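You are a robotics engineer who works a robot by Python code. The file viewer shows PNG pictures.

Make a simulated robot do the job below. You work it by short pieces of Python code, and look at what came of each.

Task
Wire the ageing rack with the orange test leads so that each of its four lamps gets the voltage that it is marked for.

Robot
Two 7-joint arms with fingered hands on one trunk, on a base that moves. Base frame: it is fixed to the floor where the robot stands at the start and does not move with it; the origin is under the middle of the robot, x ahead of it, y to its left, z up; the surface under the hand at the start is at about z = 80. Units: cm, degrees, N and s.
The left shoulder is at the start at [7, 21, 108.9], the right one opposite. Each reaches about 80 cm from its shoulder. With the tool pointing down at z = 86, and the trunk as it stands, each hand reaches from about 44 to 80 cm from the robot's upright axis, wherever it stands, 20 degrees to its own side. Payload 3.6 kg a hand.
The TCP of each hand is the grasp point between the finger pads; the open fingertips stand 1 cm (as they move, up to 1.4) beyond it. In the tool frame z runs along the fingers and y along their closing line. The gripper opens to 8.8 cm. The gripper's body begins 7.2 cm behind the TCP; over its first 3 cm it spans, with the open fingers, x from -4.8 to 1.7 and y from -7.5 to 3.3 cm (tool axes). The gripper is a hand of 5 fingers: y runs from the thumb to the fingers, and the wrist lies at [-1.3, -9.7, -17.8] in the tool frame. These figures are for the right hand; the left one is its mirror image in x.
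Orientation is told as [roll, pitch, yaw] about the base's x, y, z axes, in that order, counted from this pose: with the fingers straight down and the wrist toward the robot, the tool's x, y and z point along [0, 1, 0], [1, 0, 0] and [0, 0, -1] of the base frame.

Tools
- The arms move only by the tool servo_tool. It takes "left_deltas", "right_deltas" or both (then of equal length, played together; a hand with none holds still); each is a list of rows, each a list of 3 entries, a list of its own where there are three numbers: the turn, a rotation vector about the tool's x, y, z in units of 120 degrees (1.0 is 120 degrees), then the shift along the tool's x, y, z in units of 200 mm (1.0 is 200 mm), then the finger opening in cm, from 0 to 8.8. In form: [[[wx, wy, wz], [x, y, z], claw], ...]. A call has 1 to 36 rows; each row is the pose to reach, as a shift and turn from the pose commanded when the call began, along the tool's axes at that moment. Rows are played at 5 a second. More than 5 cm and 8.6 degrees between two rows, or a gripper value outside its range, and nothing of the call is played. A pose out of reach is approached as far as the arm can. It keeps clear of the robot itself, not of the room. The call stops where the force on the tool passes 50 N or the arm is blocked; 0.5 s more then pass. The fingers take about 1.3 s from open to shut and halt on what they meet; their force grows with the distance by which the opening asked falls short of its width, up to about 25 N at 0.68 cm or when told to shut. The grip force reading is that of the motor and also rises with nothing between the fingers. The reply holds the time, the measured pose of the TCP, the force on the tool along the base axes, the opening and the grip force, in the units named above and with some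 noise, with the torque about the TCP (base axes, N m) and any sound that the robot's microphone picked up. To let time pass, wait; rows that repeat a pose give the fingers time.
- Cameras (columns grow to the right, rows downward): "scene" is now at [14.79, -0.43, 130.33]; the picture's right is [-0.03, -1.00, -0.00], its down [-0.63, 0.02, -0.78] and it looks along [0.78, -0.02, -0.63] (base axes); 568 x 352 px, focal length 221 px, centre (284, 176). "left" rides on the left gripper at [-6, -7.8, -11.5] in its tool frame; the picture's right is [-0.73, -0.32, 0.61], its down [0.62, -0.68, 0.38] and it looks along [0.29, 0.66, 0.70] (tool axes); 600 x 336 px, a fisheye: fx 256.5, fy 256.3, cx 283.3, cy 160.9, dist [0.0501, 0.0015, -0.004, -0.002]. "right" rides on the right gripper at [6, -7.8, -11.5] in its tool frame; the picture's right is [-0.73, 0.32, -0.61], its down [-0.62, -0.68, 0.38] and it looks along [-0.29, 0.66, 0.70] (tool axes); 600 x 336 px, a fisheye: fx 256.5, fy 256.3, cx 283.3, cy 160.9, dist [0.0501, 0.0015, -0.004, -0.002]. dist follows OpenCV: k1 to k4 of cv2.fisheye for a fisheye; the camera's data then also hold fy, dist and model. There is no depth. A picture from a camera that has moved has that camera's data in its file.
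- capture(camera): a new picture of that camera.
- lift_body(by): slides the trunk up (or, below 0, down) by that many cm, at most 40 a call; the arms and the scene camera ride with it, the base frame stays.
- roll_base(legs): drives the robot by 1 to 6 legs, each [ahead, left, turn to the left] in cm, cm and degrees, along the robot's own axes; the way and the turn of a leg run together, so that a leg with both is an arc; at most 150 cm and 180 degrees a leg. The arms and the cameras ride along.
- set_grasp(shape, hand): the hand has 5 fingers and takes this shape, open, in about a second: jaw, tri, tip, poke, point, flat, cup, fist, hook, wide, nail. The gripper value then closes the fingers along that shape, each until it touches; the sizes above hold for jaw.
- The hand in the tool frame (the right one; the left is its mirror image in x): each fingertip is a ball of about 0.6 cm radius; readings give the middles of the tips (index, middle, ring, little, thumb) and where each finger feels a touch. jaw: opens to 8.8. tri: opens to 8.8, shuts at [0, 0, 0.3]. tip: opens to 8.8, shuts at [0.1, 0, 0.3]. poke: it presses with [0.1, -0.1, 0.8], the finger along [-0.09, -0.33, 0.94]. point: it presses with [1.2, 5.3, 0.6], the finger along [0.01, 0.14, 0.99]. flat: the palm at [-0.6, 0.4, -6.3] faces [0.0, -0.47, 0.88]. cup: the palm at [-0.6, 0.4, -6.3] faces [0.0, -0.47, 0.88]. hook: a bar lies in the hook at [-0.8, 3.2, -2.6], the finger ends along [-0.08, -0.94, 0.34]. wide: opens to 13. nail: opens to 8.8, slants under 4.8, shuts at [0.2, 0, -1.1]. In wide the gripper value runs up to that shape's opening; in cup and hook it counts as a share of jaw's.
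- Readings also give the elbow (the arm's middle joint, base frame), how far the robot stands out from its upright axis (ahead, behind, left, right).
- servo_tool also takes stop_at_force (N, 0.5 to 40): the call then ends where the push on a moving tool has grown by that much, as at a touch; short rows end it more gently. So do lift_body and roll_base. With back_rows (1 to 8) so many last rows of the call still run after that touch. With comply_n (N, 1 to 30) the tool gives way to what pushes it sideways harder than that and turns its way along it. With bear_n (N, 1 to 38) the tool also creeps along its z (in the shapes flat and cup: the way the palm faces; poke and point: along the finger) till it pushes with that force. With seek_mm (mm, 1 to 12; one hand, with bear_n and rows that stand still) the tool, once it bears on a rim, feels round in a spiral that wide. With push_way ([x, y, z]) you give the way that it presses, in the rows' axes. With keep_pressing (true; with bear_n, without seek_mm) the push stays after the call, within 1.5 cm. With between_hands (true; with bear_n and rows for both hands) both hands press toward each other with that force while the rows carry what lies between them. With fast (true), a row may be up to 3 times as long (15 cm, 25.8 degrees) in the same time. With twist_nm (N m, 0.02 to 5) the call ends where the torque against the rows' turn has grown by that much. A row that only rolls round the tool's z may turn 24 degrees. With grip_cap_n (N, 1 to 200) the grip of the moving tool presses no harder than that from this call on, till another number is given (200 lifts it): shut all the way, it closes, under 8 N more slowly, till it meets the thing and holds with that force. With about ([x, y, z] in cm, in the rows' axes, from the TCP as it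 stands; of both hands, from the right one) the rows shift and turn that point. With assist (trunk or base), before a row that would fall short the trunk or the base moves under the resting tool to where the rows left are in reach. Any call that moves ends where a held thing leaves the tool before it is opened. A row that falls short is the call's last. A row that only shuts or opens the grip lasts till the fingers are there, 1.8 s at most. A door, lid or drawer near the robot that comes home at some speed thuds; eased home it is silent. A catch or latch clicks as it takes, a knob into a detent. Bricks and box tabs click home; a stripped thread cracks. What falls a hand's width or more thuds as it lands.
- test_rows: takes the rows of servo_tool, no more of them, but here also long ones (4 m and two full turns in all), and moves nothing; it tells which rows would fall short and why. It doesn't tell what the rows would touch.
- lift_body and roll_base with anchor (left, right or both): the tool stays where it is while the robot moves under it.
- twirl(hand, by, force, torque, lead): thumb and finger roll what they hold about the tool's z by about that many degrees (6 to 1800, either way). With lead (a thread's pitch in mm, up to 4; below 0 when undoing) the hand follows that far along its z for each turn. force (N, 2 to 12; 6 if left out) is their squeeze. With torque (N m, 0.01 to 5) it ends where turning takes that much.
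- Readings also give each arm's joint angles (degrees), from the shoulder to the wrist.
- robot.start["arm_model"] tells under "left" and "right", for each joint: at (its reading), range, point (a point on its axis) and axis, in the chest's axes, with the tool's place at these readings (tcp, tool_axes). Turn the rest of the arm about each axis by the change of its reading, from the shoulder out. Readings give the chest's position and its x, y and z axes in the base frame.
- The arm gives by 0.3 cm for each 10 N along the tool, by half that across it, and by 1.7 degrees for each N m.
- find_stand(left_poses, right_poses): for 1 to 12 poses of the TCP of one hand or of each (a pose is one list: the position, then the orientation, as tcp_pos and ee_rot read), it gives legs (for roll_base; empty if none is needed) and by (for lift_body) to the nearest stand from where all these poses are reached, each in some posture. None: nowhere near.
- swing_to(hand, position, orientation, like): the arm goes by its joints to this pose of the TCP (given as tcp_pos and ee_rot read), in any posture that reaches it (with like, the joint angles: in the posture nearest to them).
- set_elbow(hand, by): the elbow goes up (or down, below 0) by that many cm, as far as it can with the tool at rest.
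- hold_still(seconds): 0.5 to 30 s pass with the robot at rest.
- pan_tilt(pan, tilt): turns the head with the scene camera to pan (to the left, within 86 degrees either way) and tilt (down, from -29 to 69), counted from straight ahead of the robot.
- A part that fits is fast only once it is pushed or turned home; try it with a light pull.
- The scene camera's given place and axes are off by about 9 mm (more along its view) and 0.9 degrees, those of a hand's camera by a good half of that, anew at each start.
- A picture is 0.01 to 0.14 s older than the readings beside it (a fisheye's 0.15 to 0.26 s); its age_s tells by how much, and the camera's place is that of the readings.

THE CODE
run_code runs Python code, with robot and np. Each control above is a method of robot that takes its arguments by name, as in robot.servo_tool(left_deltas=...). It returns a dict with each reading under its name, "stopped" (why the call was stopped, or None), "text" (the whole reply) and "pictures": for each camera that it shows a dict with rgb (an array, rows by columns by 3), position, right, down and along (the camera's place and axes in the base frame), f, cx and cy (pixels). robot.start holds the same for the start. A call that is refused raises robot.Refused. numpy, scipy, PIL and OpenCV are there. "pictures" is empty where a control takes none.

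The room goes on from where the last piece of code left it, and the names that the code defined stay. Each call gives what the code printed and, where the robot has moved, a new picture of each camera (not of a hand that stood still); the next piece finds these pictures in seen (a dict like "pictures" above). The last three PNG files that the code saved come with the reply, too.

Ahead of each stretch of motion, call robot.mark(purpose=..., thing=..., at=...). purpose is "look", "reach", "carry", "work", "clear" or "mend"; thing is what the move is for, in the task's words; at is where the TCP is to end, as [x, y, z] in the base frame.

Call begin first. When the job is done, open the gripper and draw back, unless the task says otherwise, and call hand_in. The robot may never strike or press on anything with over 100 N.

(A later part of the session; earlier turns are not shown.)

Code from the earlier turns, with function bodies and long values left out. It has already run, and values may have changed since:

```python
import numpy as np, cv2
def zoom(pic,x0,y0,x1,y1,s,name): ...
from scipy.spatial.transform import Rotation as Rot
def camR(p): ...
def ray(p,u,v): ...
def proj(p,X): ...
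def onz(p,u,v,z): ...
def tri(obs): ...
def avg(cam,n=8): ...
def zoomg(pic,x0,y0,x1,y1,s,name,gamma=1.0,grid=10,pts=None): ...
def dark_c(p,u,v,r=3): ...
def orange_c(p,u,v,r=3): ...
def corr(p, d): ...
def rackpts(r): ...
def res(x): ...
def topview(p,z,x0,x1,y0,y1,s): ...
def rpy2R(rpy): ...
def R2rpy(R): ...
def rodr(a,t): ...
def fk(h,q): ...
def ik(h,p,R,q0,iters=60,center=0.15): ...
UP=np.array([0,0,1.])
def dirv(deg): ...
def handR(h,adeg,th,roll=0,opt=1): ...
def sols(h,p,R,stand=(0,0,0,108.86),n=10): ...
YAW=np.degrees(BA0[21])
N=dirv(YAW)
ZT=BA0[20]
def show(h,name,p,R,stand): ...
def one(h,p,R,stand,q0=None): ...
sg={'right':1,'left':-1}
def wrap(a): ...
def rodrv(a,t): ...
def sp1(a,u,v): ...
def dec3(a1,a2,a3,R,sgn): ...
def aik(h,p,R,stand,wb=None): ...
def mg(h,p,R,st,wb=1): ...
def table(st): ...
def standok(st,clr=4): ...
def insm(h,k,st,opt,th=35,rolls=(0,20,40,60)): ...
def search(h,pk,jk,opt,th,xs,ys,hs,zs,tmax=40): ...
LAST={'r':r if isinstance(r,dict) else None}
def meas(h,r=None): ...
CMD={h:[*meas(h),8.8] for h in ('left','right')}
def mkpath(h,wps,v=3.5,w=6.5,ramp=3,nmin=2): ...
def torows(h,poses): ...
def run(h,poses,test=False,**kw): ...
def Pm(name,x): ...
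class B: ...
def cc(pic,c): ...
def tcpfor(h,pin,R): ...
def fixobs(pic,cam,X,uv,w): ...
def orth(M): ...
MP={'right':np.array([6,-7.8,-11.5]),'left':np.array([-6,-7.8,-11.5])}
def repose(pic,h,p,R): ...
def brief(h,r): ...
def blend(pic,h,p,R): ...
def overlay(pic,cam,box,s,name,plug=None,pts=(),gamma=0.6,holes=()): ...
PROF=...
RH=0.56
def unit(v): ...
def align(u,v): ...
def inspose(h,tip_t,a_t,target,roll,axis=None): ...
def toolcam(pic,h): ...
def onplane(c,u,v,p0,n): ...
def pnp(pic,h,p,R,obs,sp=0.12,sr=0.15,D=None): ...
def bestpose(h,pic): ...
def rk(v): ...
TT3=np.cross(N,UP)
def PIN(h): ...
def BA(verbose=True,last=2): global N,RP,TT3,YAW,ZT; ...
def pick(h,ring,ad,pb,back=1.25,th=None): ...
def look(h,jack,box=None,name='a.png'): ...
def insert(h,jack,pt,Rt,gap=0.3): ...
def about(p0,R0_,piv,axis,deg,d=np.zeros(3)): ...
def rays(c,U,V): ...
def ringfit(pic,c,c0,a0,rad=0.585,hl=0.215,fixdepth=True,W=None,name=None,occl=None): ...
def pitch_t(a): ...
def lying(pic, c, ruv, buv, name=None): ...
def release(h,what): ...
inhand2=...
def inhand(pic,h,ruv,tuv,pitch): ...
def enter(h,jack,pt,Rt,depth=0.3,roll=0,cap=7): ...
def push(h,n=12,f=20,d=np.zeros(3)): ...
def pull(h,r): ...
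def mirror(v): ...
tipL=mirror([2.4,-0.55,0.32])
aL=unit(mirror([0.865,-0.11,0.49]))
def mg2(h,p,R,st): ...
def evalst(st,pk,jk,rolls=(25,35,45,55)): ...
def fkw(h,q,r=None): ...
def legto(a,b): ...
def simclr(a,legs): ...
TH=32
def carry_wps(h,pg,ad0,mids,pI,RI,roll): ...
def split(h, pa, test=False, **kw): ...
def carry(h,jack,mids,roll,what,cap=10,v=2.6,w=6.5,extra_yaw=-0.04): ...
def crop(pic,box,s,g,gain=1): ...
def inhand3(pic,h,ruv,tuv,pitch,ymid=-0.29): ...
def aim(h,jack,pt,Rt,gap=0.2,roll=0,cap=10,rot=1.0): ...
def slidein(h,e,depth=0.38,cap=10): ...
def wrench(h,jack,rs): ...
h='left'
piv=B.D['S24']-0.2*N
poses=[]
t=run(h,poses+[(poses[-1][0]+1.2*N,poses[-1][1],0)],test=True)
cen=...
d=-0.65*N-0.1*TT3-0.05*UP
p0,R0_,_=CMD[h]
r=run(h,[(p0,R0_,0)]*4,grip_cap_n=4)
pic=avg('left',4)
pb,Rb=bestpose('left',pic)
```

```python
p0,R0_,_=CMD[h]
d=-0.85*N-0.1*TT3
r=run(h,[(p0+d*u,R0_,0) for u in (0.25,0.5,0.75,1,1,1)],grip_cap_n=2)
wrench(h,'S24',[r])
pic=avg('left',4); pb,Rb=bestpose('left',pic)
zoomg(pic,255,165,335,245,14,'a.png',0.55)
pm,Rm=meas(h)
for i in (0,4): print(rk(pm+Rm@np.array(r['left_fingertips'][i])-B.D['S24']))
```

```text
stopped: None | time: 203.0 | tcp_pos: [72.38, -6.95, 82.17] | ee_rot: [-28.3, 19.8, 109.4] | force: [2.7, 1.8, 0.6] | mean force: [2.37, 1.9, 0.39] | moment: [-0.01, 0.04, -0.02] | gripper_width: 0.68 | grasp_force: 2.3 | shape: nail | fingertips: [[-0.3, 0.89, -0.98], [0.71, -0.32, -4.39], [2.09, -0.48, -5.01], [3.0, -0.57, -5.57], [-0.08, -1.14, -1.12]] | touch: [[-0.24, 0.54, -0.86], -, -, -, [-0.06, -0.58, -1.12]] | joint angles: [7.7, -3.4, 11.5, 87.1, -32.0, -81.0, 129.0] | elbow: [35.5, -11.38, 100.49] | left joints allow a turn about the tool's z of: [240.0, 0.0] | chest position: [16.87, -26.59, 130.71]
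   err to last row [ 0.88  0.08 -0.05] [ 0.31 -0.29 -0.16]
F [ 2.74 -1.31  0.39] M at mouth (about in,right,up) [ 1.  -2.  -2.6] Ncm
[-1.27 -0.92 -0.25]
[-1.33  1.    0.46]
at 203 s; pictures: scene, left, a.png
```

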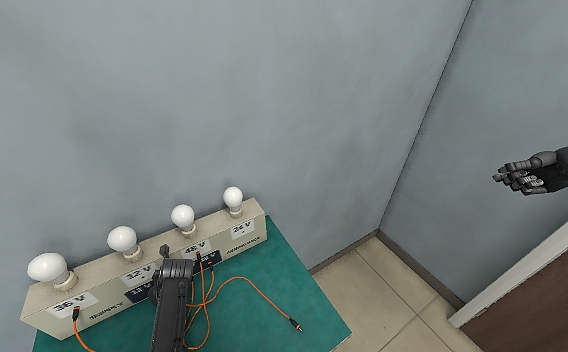

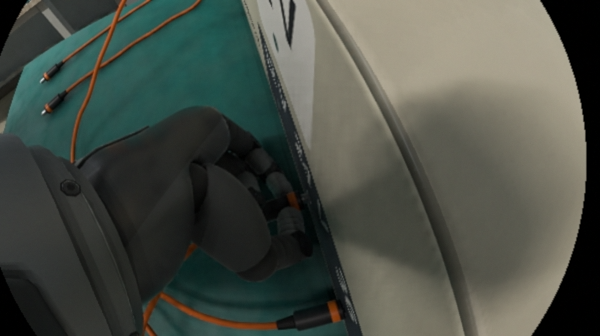

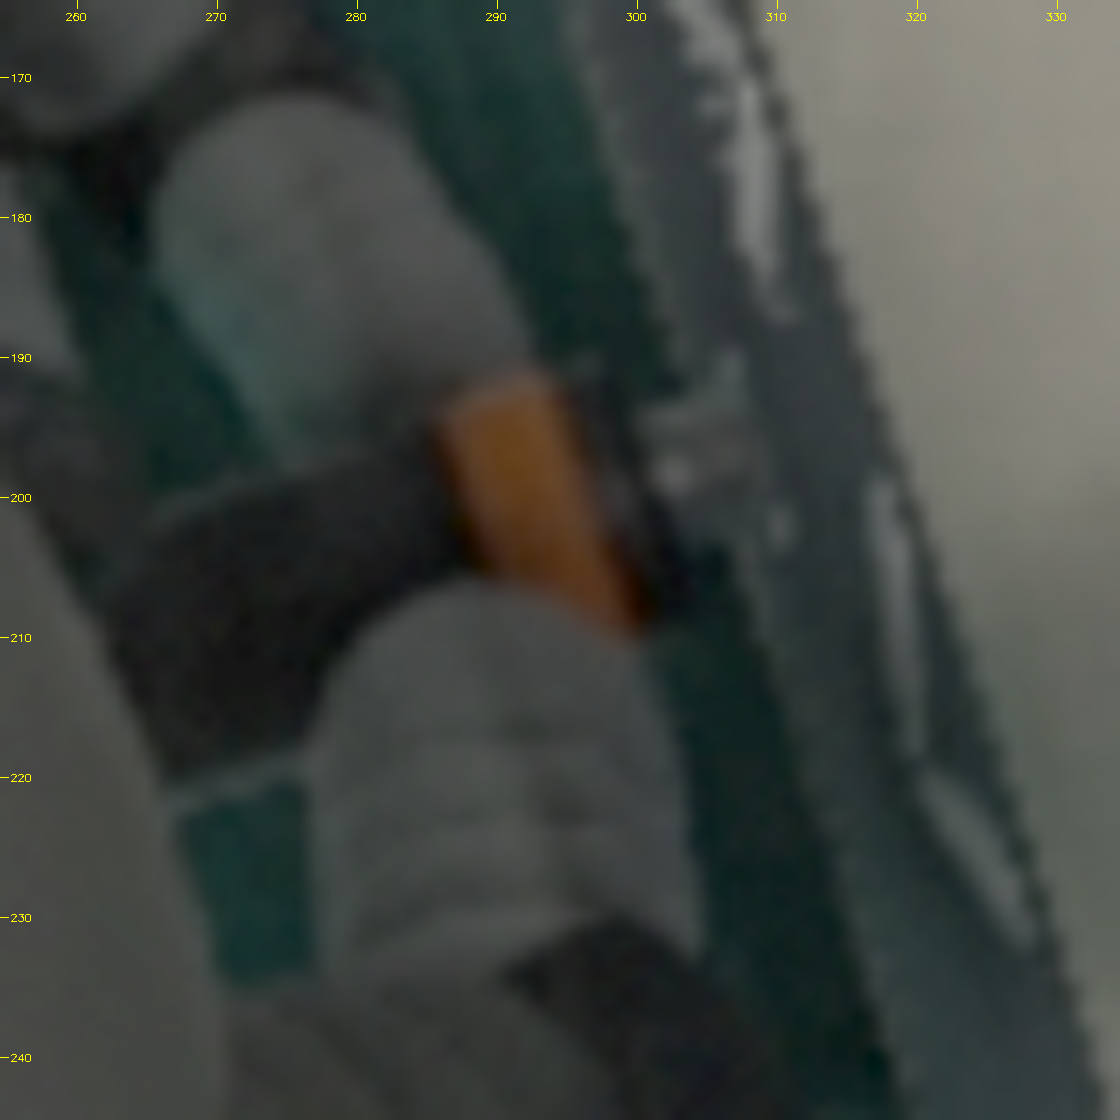

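```python
pm,Rm=meas(h); p0,R0_,_=CMD[h]
d=-1.05*N-0.06*TT3-0.1*UP
r=run(h,[(p0+0.12*N,R0_,1.3),(p0+0.12*N,R0_,1.7)]+[(p0+d*u,R0_,1.7) for u in (0.3,0.65,1,1)])
CMD[h][:2]=meas(h)
pic=avg('left',5); pb,Rb=bestpose('left',pic)
c=cc(repose(pic,h,pb,Rb),'L')
overlay(pic,c,(240,150,350,250),10,'a.png',(B.D['S24']-0.95*N,N),holes=[B.D['S24']])
for i in (0,4): print(rk(pb+Rb@np.array(r['left_fingertips'][i])-B.D['S24']))
cen,a,tc=inhand2(pic,'left',guess=Rb.T@(B.D['S24']-0.95*N-pb))
print('axis in rack',rk(Rb@a), 'ring-hole',rk(pb+Rb@cen-B.D['S24']))
```

```text
stopped: None | time: 205.0 | tcp_pos: [71.47, -7.27, 82.17] | ee_rot: [-28.3, 20.0, 109.3] | force: [-0.1, -0.1, 0.3] | moment: [0.02, 0.0, 0.02] | gripper_width: 1.79 | grasp_force: 0.1 | shape: nail | fingertips: [[-0.24, 1.51, -0.99], [0.75, -0.32, -4.0], [2.11, -0.59, -4.62], [3.15, -0.67, -5.24], [-0.24, -1.53, -1.22]] | joint angles: [5.9, -4.2, 11.3, 89.1, -32.3, -81.3, 129.0] | elbow: [34.51, -11.18, 100.57] | left joints allow a turn about the tool's z of: [240.0, 0.0] | chest position: [16.82, -26.62, 130.71]
   err to last row [ 1.   -0.05  0.05] [ 0.13 -0.35 -0.26]
[-2.37 -1.39 -0.49]
[-2.19  1.4   0.73]
ring [-1.27 -0.16 -0.2 ] pitch,yaw (np.float64(26.3), np.float64(-5.1)) {'r': np.float64(0.563), 'hl': np.float64(0.21), 'blur': np.float64(1.22), 'rms': 0.8} [309.44 196.43]
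axis in rack [ 1.   -0.03  0.06] ring-hole [-0.93  0.11 -0.12]
at 205 s; pictures: scene, left, a.png
```

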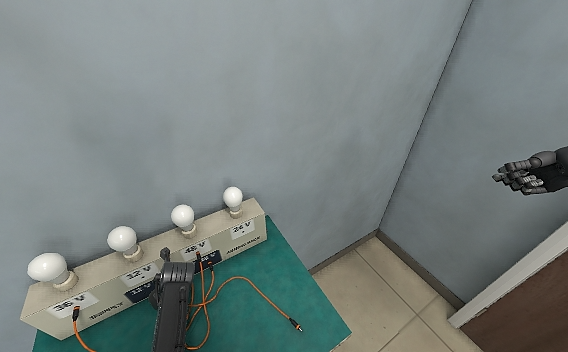

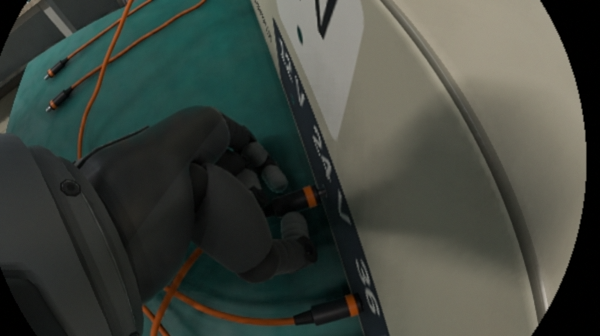

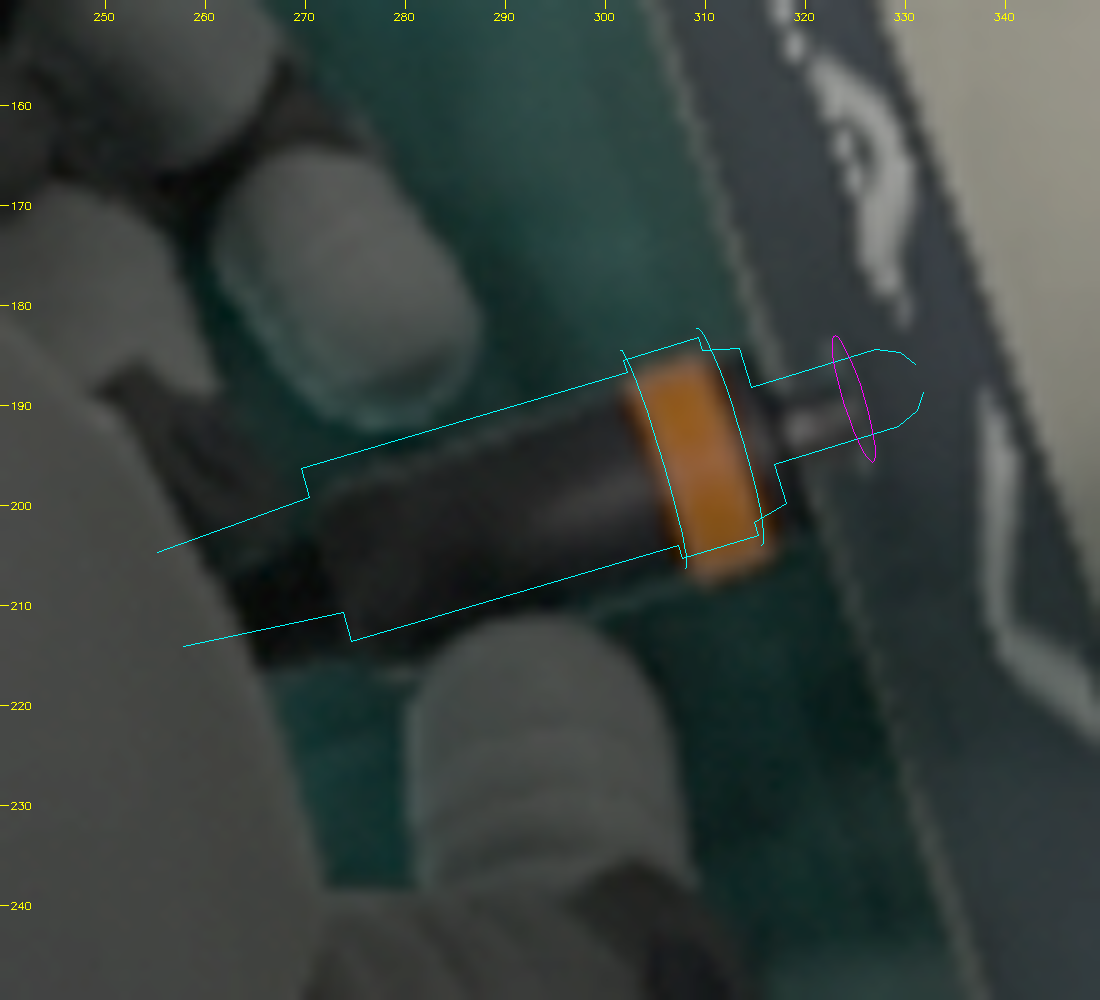

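```python
p0,R0_,_=CMD[h]
d=-0.12*N+0.11*TT3-0.33*UP
r=run(h,[(p0+0.5*d,R0_,1.7),(p0+d,R0_,1.7),(p0+d,R0_,1.7),(p0+d,R0_,0),(p0+d,R0_,0),(p0+d,R0_,0)],grip_cap_n=12)
wrench(h,'S24',[r])
pic=avg('left',5); pb,Rb=bestpose('left',pic)
c=cc(repose(pic,h,pb,Rb),'L')
overlay(pic,c,(240,150,350,250),10,'a.png',(B.D['S24']-0.95*N,N),holes=[B.D['S24']])
for i in (0,4): print(rk(pb+Rb@np.array(r['left_fingertips'][i])-B.D['S24']))
cen,a,tc=inhand2(pic,'left',guess=Rb.T@(B.D['S24']-0.95*N-pb))
print('axis in rack',rk(Rb@a), 'ring-hole',rk(pb+Rb@cen-B.D['S24']))
```

```text
stopped: None | time: 207.5 | tcp_pos: [71.25, -7.34, 81.88] | ee_rot: [-28.1, 19.9, 109.4] | force: [0.0, 0.9, -0.1] | mean force: [-0.48, 0.44, 0.21] | moment: [-0.01, 0.02, 0.03] | gripper_width: 0.62 | grasp_force: 12.1 | shape: nail | fingertips: [[-0.35, 0.7, -1.14], [0.69, -0.29, -4.88], [2.13, -0.57, -5.34], [2.97, -0.75, -5.86], [-0.23, -1.16, -1.24]] | touch: [[-0.27, 0.33, -1.11], -, -, -, [-0.22, -0.77, -1.25]] | joint angles: [5.7, -4.4, 11.3, 88.6, -32.6, -80.7, 129.5] | elbow: [34.47, -11.46, 100.48] | left joints allow a turn about the tool's z of: [220.0, 0.0] | chest position: [16.82, -26.63, 130.71]
   err to last row [-0.13  0.06  0.04] [0.03 0.21 0.03]
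F [-0.37 -0.54  0.21] M at mouth (about in,right,up) [ 0.  -3.1  1.7] Ncm
[-2.49 -0.66 -0.31]
[-2.46  1.09  0.35]
ring [-1.6   0.03  0.02] pitch,yaw (np.float64(27.6), np.float64(-4.4)) {'r': np.float64(0.585), 'hl': np.float64(0.217), 'blur': np.float64(1.22), 'rms': 1.0} [314.8  191.58]
axis in rack [ 1.   -0.04  0.04] ring-hole [-0.77 -0.06 -0.49]
at 208 s; pictures: scene, left, a.png
```

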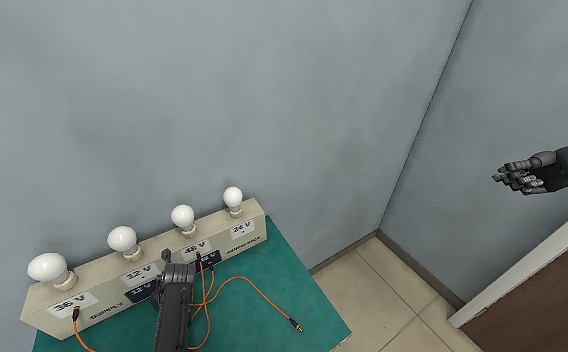

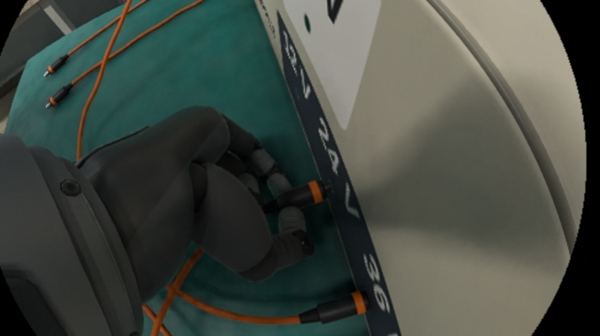

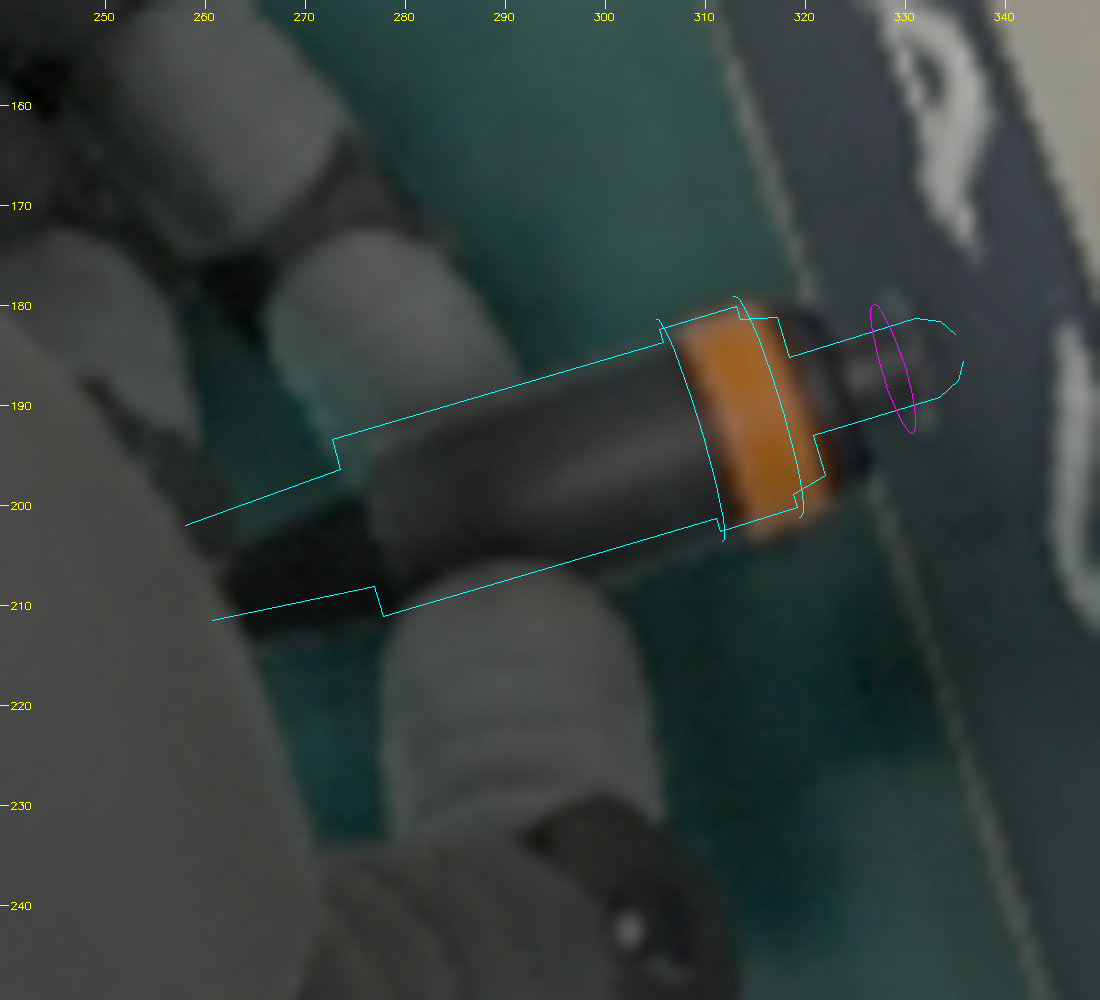

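```python
robot.mark(purpose='work',thing='24 V lead, supply plug',at=(CMD['left'][0]+0.6*N).round(1).tolist())
r=push('left',n=11,f=20,d=0.1*UP)
print('snap' in r['text']); wrench(h,'S24',[r])
if 'snap' in r['text']: pull('left',r)
pic=avg('left',5); pb,Rb=bestpose('left',pic)
c=cc(repose(pic,h,pb,Rb),'L')
overlay(pic,c,(240,150,350,250),10,'a.png',(B.D['S24']-0.42*N,N),holes=[B.D['S24']])
for i in (0,4): print(rk(pb+Rb@np.array(r['left_fingertips'][i])-B.D['S24']))
```

```text
stopped: None | time: 210.0 | tcp_pos: [72.15, -7.14, 81.68] | ee_rot: [-28.1, 20.0, 109.7] | force: [-16.1, -7.2, 0.2] | mean force: [-12.01, -4.48, -0.05] | moment: [0.07, -0.1, 0.06] | gripper_width: 0.17 | grasp_force: 24.4 | shape: nail | fingertips: [[-0.33, 0.55, -0.89], [0.7, -0.23, -5.0], [2.07, -0.32, -5.46], [3.06, -0.48, -5.91], [0.09, -0.88, -1.41]] | touch: [[-0.3, 0.39, -1.07], [1.09, 0.4, -2.61], -, -, [0.12, -0.55, -1.56]] | joint angles: [8.0, -3.7, 11.9, 85.5, -32.2, -80.1, 129.5] | elbow: [35.72, -11.3, 100.83] | left joints allow a turn about the tool's z of: [240.0, -10.0] | chest position: [16.54, -26.77, 130.67] | heard: snap
   err to last row [ 0.77  0.26 -0.26] [-0.06  0.18  0.33]
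went [ 0.92  0.01 -0.2 ] force [-17.32   3.32   0.2 ]
True
F [-12.72   1.61  -0.05] M at mouth (about in,right,up) [ 2.3 -6.2  3.4] Ncm
stopped: None | time: 211.3 | tcp_pos: [71.83, -7.21, 81.6] | ee_rot: [-28.1, 20.0, 109.6] | force: [-1.4, -1.6, -1.9] | mean force: [1.04, -0.72, -2.37] | moment: [0.0, 0.04, -0.02] | gripper_width: 0.0 | grasp_force: 25.2 | shape: nail | fingertips: [[-0.5, 0.08, -1.0], [0.79, -0.06, -5.19], [2.07, -0.32, -5.46], [3.06, -0.48, -5.91], [0.09, -0.53, -1.29]] | touch: [[-0.21, -0.12, -0.77], [0.55, -0.06, -2.84], -, -, [-0.09, -0.2, -0.91]] | joint angles: [6.5, -3.2, 10.6, 87.1, -31.6, -80.8, 130.2] | elbow: [34.92, -10.91, 100.43] | left joints allow a turn about the tool's z of: [240.0, -10.0] | chest position: [16.87, -26.52, 130.71]
   err to last row [ 0.65  0.16 -0.08] [ 0.  -0.  -0.1]
pull 0.9994734206915188 [ 0.85  0.94 -2.37]
[-2.04 -0.43 -0.76]
[-2.51  0.88 -0.02]
at 211 s; pictures: scene, left, a.png
```

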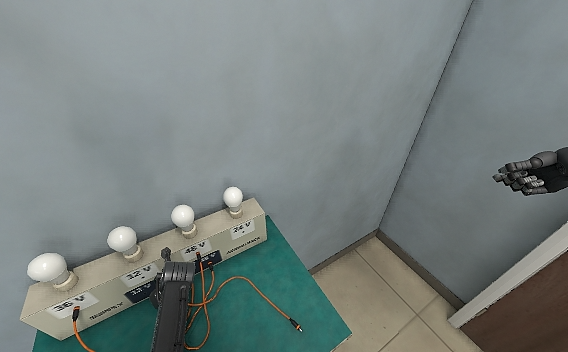

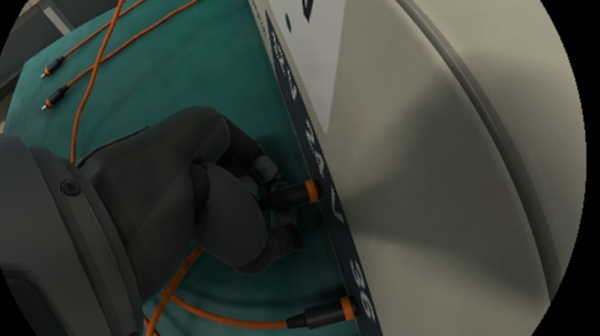

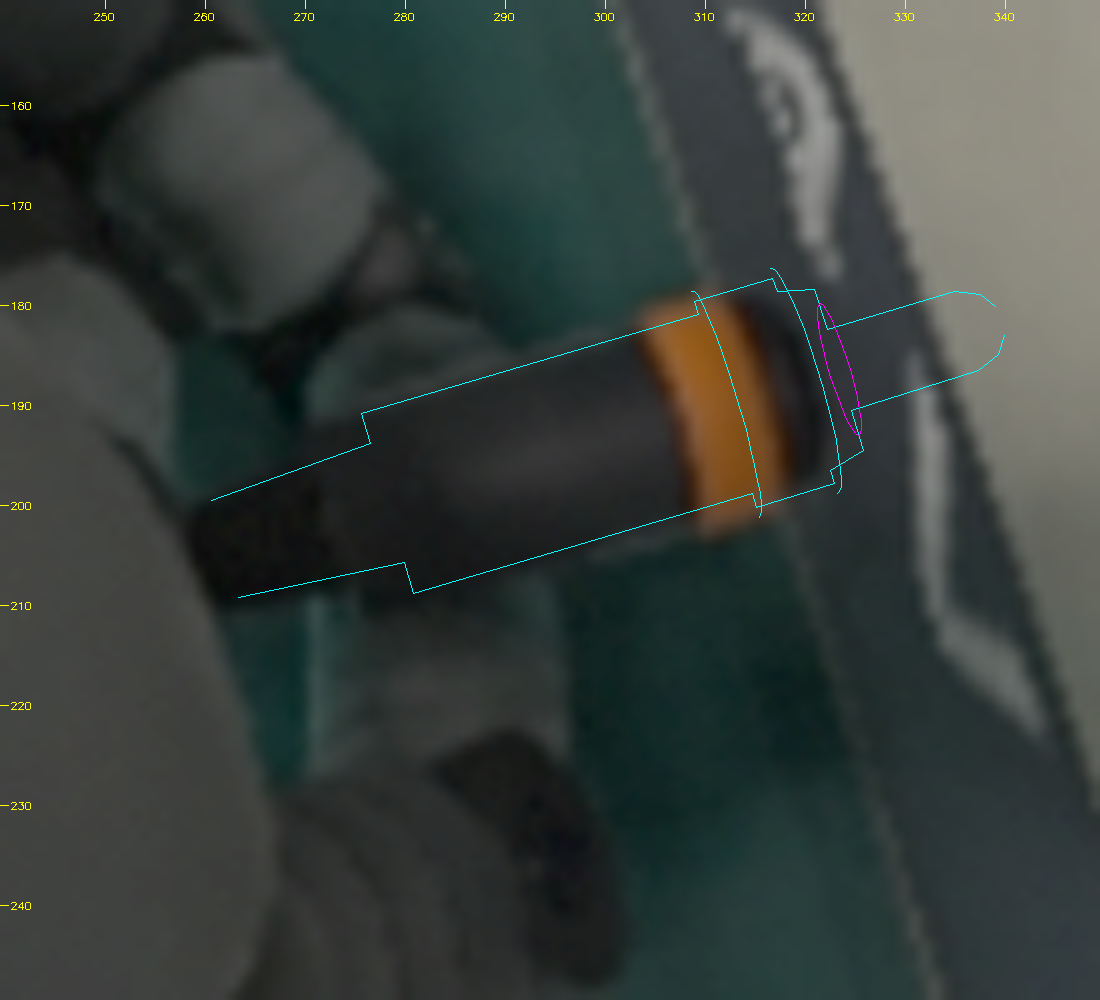

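```python
p0,R0_,_=CMD[h]
robot.mark(purpose='clear',thing='24 V lead, supply plug',at=(p0).round(1).tolist())
r=run(h,[(p0+0.1*N,R0_,1.2),(p0+0.1*N,R0_,2.4),(p0+0.1*N,R0_,2.4)])
CMD[h][:2]=meas(h)
pic=avg('left',5); pb,Rb=bestpose('left',pic)
c=cc(repose(pic,h,pb,Rb),'L')
overlay(pic,c,(240,150,350,250),10,'a.png',(B.D['S24']-0.42*N,N),holes=[B.D['S24']])
overlay(pic,c,(275,255,385,336),10,'b.png',(B.D['S36']-0.42*N,N),holes=[B.D['S36']])
```

```text
stopped: None | time: 212.9 | tcp_pos: [71.93, -7.17, 82.04] | ee_rot: [-28.2, 19.9, 109.5] | force: [-1.2, 0.7, 1.8] | mean force: [-0.46, 0.75, 2.24] | moment: [-0.04, 0.02, -0.01] | gripper_width: 2.48 | grasp_force: 0.1 | shape: nail | fingertips: [[-0.09, 1.82, -1.0], [0.79, -0.41, -3.94], [2.15, -0.58, -4.56], [3.0, -0.65, -5.21], [-0.27, -1.94, -1.1]] | touch: [-, [1.04, 0.33, -2.02], -, -, -] | joint angles: [6.8, -3.2, 10.6, 87.3, -31.6, -81.1, 130.0] | elbow: [35.17, -10.98, 100.91] | left joints allow a turn about the tool's z of: [240.0, -10.0] | chest position: [16.84, -26.64, 130.73]
   err to last row [0.66 0.18 0.36] [ 0.13 -0.06 -0.17]
at 213 s; pictures: scene, left, a.png, b.png
```

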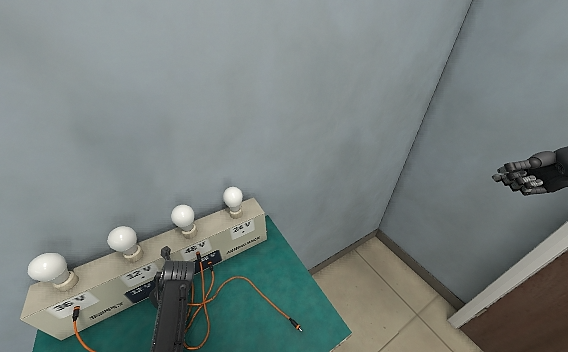

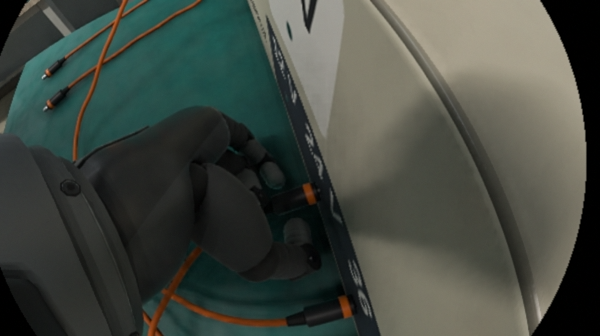

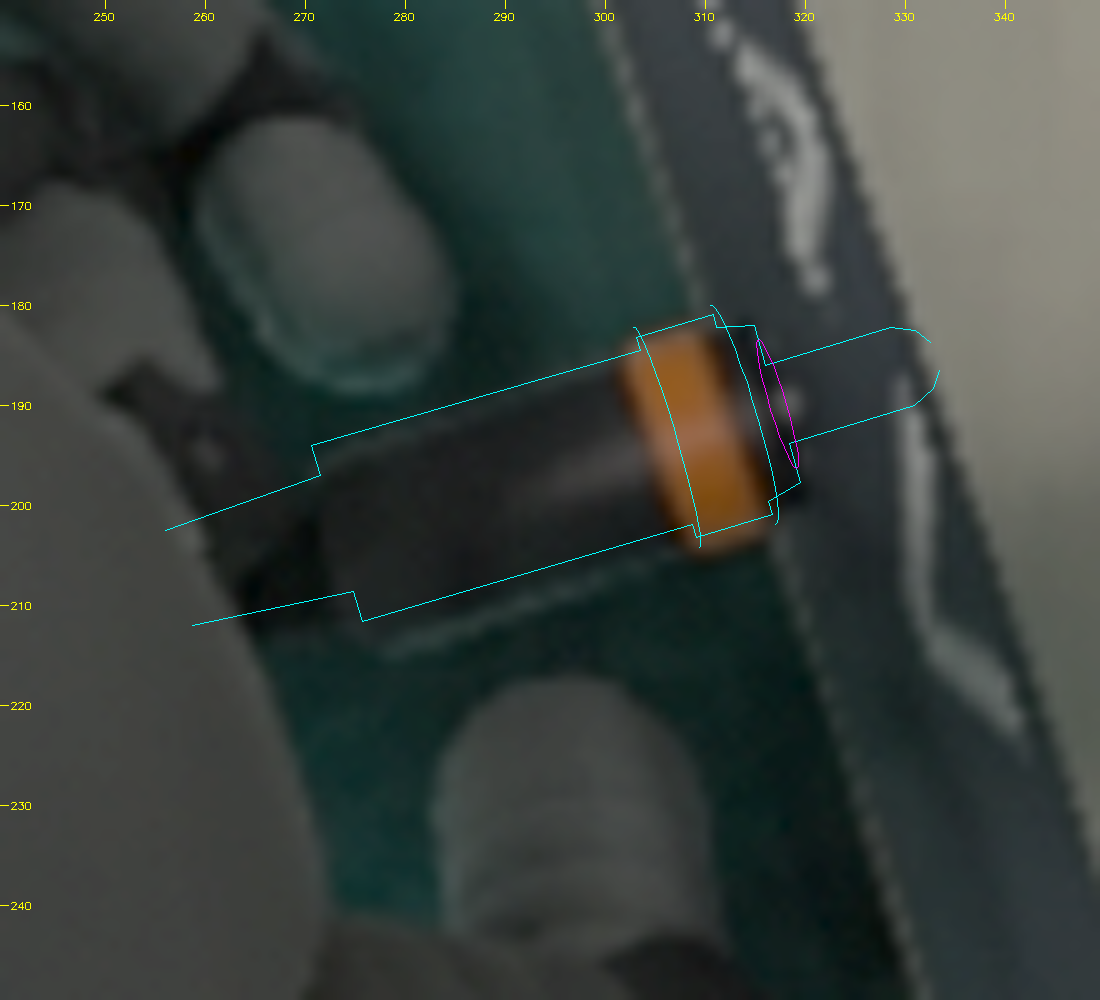

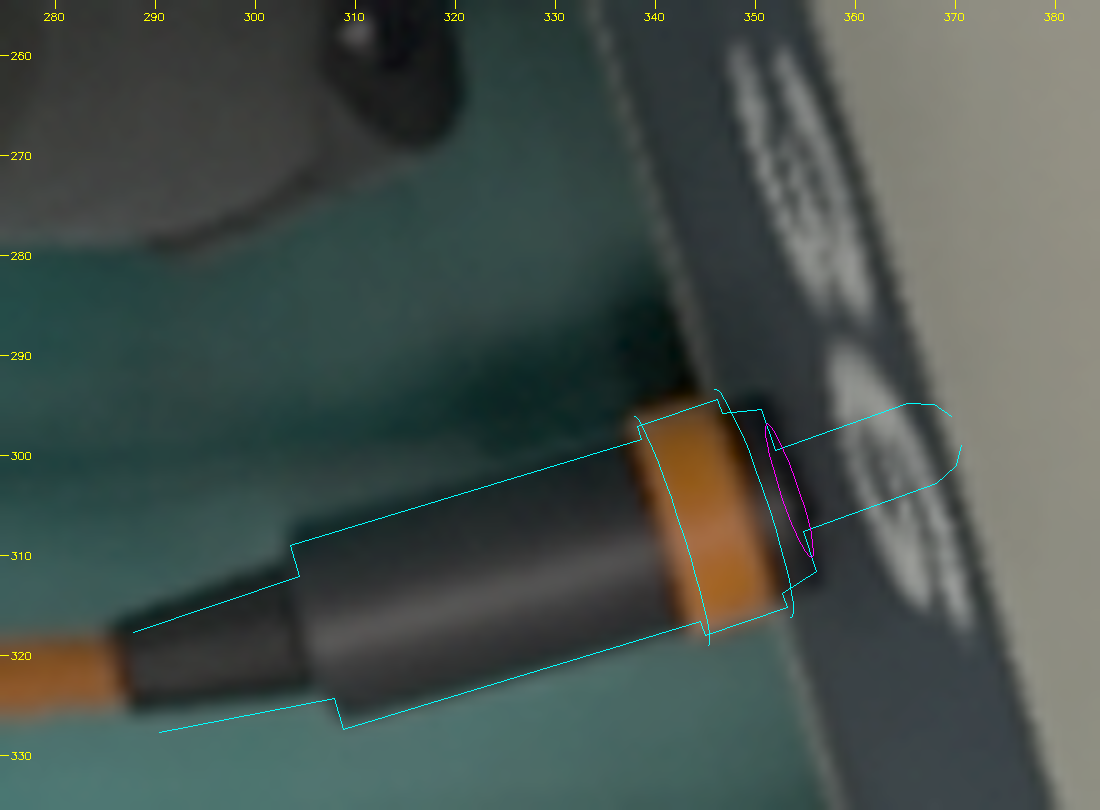

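```python
ps=avg('scene',8); cs=cc(ps,'S')
zoomg(ps,275,305,315,345,24,'a.png',0.7)
zoomg(ps,130,230,360,352,5,'b.png',0.7)
```

```text
at 213 s; pictures: a.png, b.png
```

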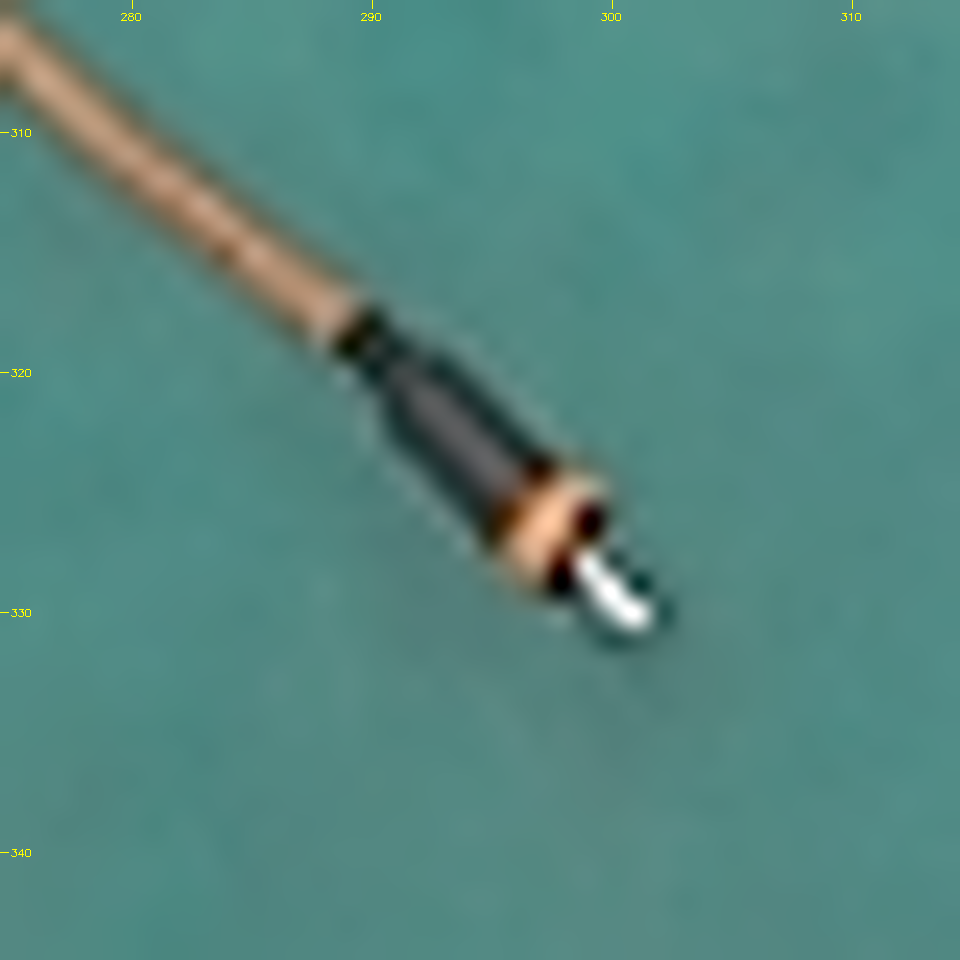

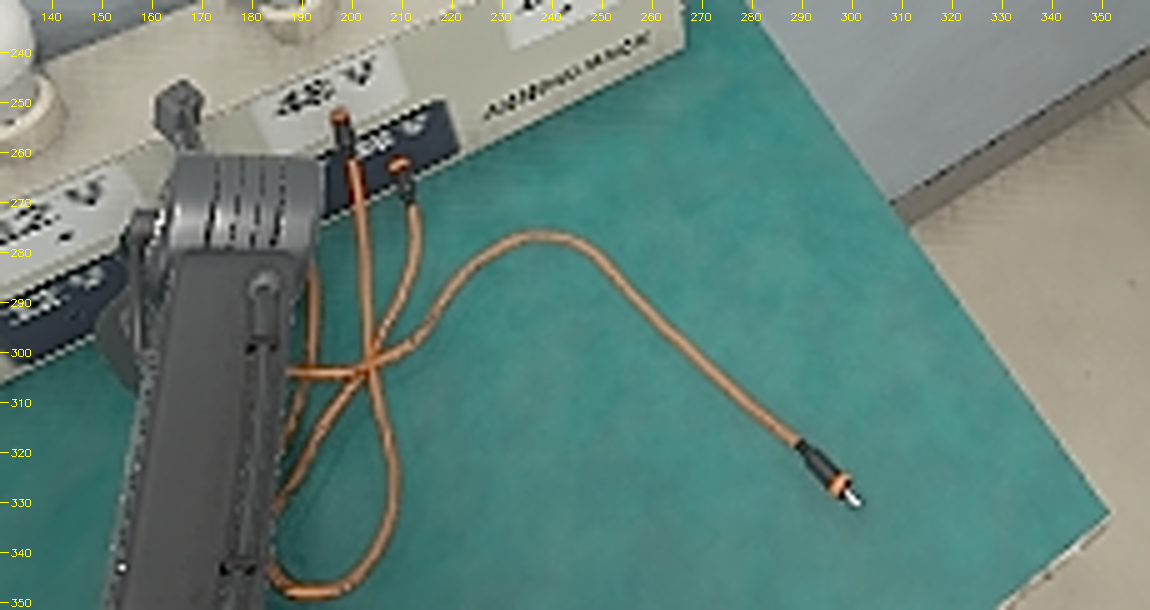

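```python
rD1=onz(cs,297.3,326.2,ZT+RH); bD1=onz(cs,288.8,317.8,ZT+.45); tD1=onz(cs,301.4,330.5,ZT+.6)
adD1=np.degrees(np.arctan2(*(tD1-bD1)[[1,0]])); print(rD1,adD1,np.linalg.norm(rD1-bD1),np.linalg.norm(tD1-rD1))
stand=(16.72,-26.67,-15.9,130.7)
h='left'
Rg=handR(h,adD1,TH); gp=tcpfor(h,np.r_[(rD1-1.45*dirv(adD1))[:2],ZT+0.5],Rg)
print('pick',gp,[ (None if x is None else (round(x[0],1),x[1].round(0),x[2].round(0))) for x in (aik(h,gp,Rg,stand,wb) for wb in (1,-1))])
for roll in (10,20,30,40,50):
    pI,RI=inspose(h,tipL,aL,B.D['L24']+0.9*N,roll)
    cam=pI+RI@MP[h]; bulb=B.D['L24']+4.1*N+12.7*UP
    print(roll,pI.round(1),'cam',rk(cam-B.D['L24']).round(1),'bulb',np.linalg.norm(cam-bulb).round(1),[ (None if x is None else (round(x[0],1),x[1].round(0))) for x in (aik(h,pI,RI,stand,wb) for wb in (1,-1))])
print(LAST['r']['left_joint angles'])
```

```text
[ 50.44 -40.69  80.61] -150.474584135248 3.1167489779638307 1.478200281304013
pick [ 51.41 -40.25  79.47] [(np.float64(50.4), array([ 40.,  27., -90.,  82.,  79., -20.,   5.]), array([ 50.,  -2., 109.])), (np.float64(25.1), array([  60.,   22., -122.,   82.,  132.,    0.,  -25.]), array([ 55.,  -6., 115.]))]
10 [ 77.8 -31.7  89.4] cam [-1.   5.4 13.2] bulb 7.4 [(np.float64(-1.2), array([  75.,  -10., -135.,   31.,   90.,  -81., -173.])), (np.float64(1.5), array([  76.,  -11., -140.,   31.,  -85.,   79.,    7.]))]
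20 [ 77.8 -31.9  89.4] cam [-1.   3.  13.9] bulb 6.0 [(np.float64(9.5), array([  81.,   -1., -133.,   50.,   88.,  -71., -162.])), (np.float64(9.5), array([  81.,   -1., -133.,   50.,  -92.,   71.,   18.]))]
30 [ 77.8 -32.   89.4] cam [-1.   0.5 14.2] bulb 5.3 [(np.float64(16.4), array([  83.,    6., -131.,   61.,   83.,  -63., -154.])), (np.float64(16.4), array([  83.,    6., -131.,   61.,  -97.,   63.,   26.]))]
40 [ 77.9 -32.2  89.4] cam [-1.  -1.9 14.1] bulb 5.6 [(np.float64(22.4), array([  80.,   15., -122.,   70.,   70.,  -59., -149.])), (np.float64(22.4), array([  80.,   15., -122.,   70., -110.,   59.,   31.]))]
50 [ 77.9 -32.3  89.5] cam [-1.  -4.3 13.5] bulb 6.7 [(np.float64(28.7), array([  78.,   22., -117.,   76.,   62.,  -52., -143.])), (np.float64(29.4), array([  78.,   22., -117.,   76., -118.,   52.,   37.]))]
[6.8, -3.2, 10.6, 87.3, -31.6, -81.1, 130.0]
at 213 s; pictures: none, as the robot has not moved
```

```python
p0,R0_,_=CMD[h]
hov=gp+[0,0,3.0]
w1=[(p0-0.6*N+2.2*UP,R0_,2.4),(p0-4.5*N+6.5*UP,rodr(UP,np.radians(-8))@R0_,2.4),(np.array([60,-15,93.]),handR(h,-40,TH,12*sg[h]),2.4),(np.array([54,-31,90.]),handR(h,-105,TH,0),2.4),(hov+[0,0.3,2.0],handR(h,adD1+8,TH),2.4),(hov,Rg,2.4)]
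pa=mkpath(h,w1,v=3.6,w=7.5,ramp=3); print(len(pa))
t=run(h,pa,test=True)
for roll in (30,40):
    pI,RI=inspose(h,tipL,aL,B.D['L24']-0.8*N,roll)
    w2=[(gp,Rg,2.3),(gp+[0,0,2],Rg,0),(np.array([55,-42,86.]),handR(h,-110,TH,8*sg[h]),0),(np.array([62,-41,88.]),handR(h,-60,TH,20*sg[h]),0),(np.array([68,-36,89.]),handR(h,-15,TH,roll*sg[h]),0),(pI-3*N,RI,0),(pI,RI,0),(pI+2.3*N,RI,0)]
    t=run(h,w1+w2,test=True)
```

```text
26
26 rows: left hand would fall short: row 2, 3, 4, 5, 6, 7 (row 2: the arm would meet the robot's body; short by 0.7 cm and 1.0 degrees; another posture of the arm reaches the last pose; with assist the robot looks for a place from which the rows are in reach)
left fingertips at the last pose, as now bent (base frame): [[52.6, -41.6, 83.2], [53.6, -38.6, 85.2], [54.7, -37.6, 85.1], [55.6, -37.0, 85.1], [50.8, -38.4, 83.4]]
14 rows: left hand would fall short: row 2, 3, 11, 12, 13, 14 (row 2: the arm would meet the robot's body; short by 5.3 cm and 7.0 degrees; another posture of the arm reaches the last pose; with assist the robot looks for a place from which the rows are in reach)
left fingertips at the last pose, as now bent (base frame): [[77.3, -30.1, 89.2], [75.6, -31.5, 92.2], [74.3, -32.3, 92.4], [73.3, -32.6, 92.6], [78.5, -33.0, 91.2]]
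14 rows: left hand would fall short: row 2, 3, 11, 12, 13, 14 (row 2: the arm would meet the robot's body; short by 5.3 cm and 7.0 degrees; another posture of the arm reaches the last pose; with assist the robot looks for a place from which the rows are in reach)
left fingertips at the last pose, as now bent (base frame): [[77.4, -30.3, 88.9], [75.5, -31.2, 92.0], [74.2, -31.9, 92.3], [73.2, -32.3, 92.5], [78.4, -32.9, 91.4]]
at 213 s; pictures: scene
```

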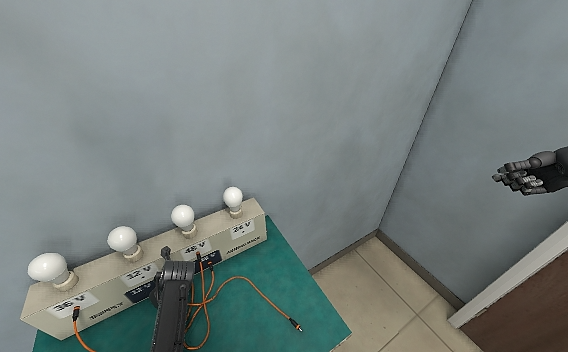

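```python
import io,contextlib
def tq(h,poses):
    t=robot.test_rows(**{h+'_deltas':torows(h,poses)}); return t['text'].split('\n')[0]
for r1,y1,r2,y2 in [(4,-3,18,-15),(8,-5,25,-20),(8,-8,20,-30),(10,0,30,-10)]:
    Ra=rodr(UP,np.radians(y1))@rodr(N,np.radians(r1*sg[h]))@R0_; Rb_=rodr(UP,np.radians(y2))@rodr(N,np.radians(r2*sg[h]))@R0_
    w1=[(p0-0.3*N+2.2*UP,Ra,2.4),(p0-3*N+6.5*UP,Rb_,2.4),(np.array([62,-15,93.]),handR(h,-45,TH,30*sg[h]),2.4),(np.array([55,-31,90.]),handR(h,-105,TH,12*sg[h]),2.4),(hov+[0,0.3,2.0],handR(h,adD1+8,TH),2.4),(hov,Rg,2.4)]
    pa=mkpath(h,w1,v=3.6,w=7.5,ramp=3); print(r1,y1,r2,y2,len(pa),tq(h,pa))
```

```text
4 -3 18 -15 27 left hand would fall short: row 3, 4, 5, 6, 7, 8, 9, 10, 11, 12, 13 (row 3: the arm would meet the robot's body; short by 1.1 cm and 4.0 degrees; another posture of the arm reaches the last pose; with assist the robot looks for a place from which the rows are in reach)
8 -5 25 -20 27 left hand would fall short: row 4, 5, 6, 7, 8, 9, 10, 11, 12, 13, 14 (row 4: the arm would meet the robot's body; short by 1.2 cm and 5.0 degrees; another posture of the arm reaches the last pose; with assist the robot looks for a place from which the rows are in reach)
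8 -8 20 -30 26 left hand would fall short: row 5, 6, 7, 8, 9, 10, 11, 12, 13 (row 5: the arm would meet the robot's body; short by 1.6 cm and 7.0 degrees; another posture of the arm reaches the last pose; with assist the robot looks for a place from which the rows are in reach)
10 0 30 -10 29 left hand would fall short: row 4, 5, 6, 7, 8, 9, 10, 11, 12, 13, 14, 15 (row 4: the arm would meet the robot's body; short by 1.5 cm and 6.0 degrees; another posture of the arm reaches the last pose; with assist the robot looks for a place from which the rows are in reach)
at 213 s; pictures: scene
```

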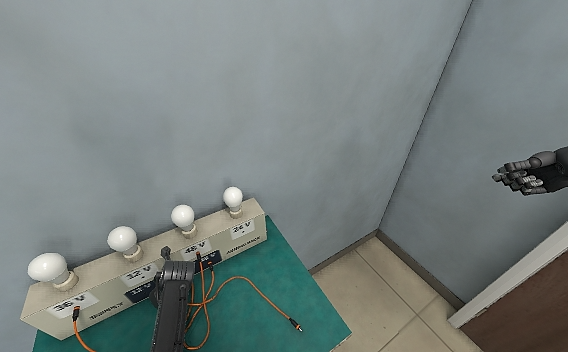

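```python
res=[]
for t1,t2,ro,y2 in [(4,12,20,-10),(6,18,20,-10),(6,18,10,-20),(8,24,20,-15),(4,12,10,-25)]:
    Ra=rodr(TT3,np.radians(t1))@R0_
    Rb_=handR(h,YAW+6+y2,28+t2,ro*sg[h])
    w1=[(p0-0.3*N+2.4*UP,Ra,2.4),(p0-3*N+6.5*UP,Rb_,2.4),(np.array([62,-15,92.]),handR(h,-45,28+t2,0.5*ro*sg[h]),2.4),(np.array([55,-31,90.]),handR(h,-105,TH+5,0*sg[h]),2.4),(hov+[0,0.3,2.0],handR(h,adD1+8,TH),2.4),(hov,Rg,2.4)]
    pa=mkpath(h,w1,v=3.6,w=7.5,ramp=3); print(t1,t2,ro,y2,len(pa),tq(h,pa))
print(np.degrees(Rot.from_matrix(handR(h,YAW+6,28,20*sg[h])@R0_.T).as_rotvec()))
```

```text
4 12 20 -10 26 every row is in reach
6 18 20 -10 27 every row is in reach
6 18 10 -20 26 every row is in reach
8 24 20 -15 27 every row is in reach
4 12 10 -25 26 every row is in reach
[-0.16  0.14 -0.32]
at 213 s; pictures: scene
```

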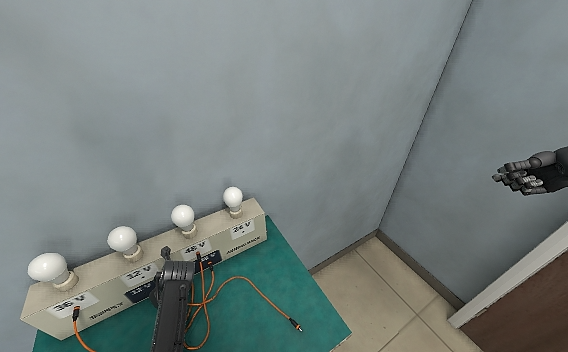

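```python
t1,t2,ro,y2=4,12,20,-10
w1=[(p0-0.3*N+2.4*UP,rodr(TT3,np.radians(t1))@R0_,2.4),(p0-3*N+6.5*UP,handR(h,YAW+6+y2,28+t2,ro*sg[h]),2.4),(np.array([62,-15,92.]),handR(h,-45,28+t2,0.5*ro*sg[h]),2.4),(np.array([55,-31,90.]),handR(h,-105,TH+5,0),2.4),(hov+[0,0.3,2.0],handR(h,adD1+8,TH),2.4),(hov,Rg,2.4)]
pa1=mkpath(h,w1,v=3.6,w=7.5,ramp=3)
for roll in (0,15,30,40,50,60):
    pI,RI=inspose(h,tipL,aL,B.D['L24']-0.8*N,roll)
    w2=[(gp,Rg,2.3),(gp+[0,0,2],Rg,0),(np.array([55,-42,86.]),handR(h,-110,TH,0.2*roll*sg[h]),0),(np.array([62,-41,88.]),handR(h,-60,TH,0.6*roll*sg[h]),0),(np.array([68,-36,89.]),handR(h,-15,TH,roll*sg[h]),0),(pI-3*N,RI,0),(pI,RI,0),(pI+2.3*N,RI,0)]
    print(roll,tq(h,pa1+w2))
```

```text
0 left hand would fall short: row 31, 32, 33, 34 (row 31: the arm would meet the robot's body; short by 4.5 cm and 26.0 degrees; no clear posture reaches the last pose from here; it does with the base 7.1 cm ahead and -7.1 to the left; it does with the tool turned by [-25.0, -9.0, -15.0] degrees about the base axes; with assist the robot looks for a place from which the rows are in reach)
15 left hand would fall short: row 31, 32, 33, 34 (row 31: the arm would meet the robot's body; short by 3.7 cm and 21.0 degrees; another posture of the arm reaches the last pose; with assist the robot looks for a place from which the rows are in reach)
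30 left hand would fall short: row 31, 32, 33, 34 (row 31: the arm would meet the robot's body; short by 2.7 cm and 16.0 degrees; another posture of the arm reaches the last pose; with assist the robot looks for a place from which the rows are in reach)
40 left hand would fall short: row 32, 33, 34 (row 32: joint 6, 7 at its end (1 is at the shoulder); short by 5.6 cm and 31.0 degrees; another posture of the arm reaches the last pose; with assist the robot looks for a place from which the rows are in reach)
50 left hand would fall short: row 32, 33, 34 (row 32: joint 6, 7 at its end (1 is at the shoulder); short by 2.7 cm and 15.0 degrees; another posture of the arm reaches the last pose; with assist the robot looks for a place from which the rows are in reach)
60 every row is in reach
at 213 s; pictures: scene
```

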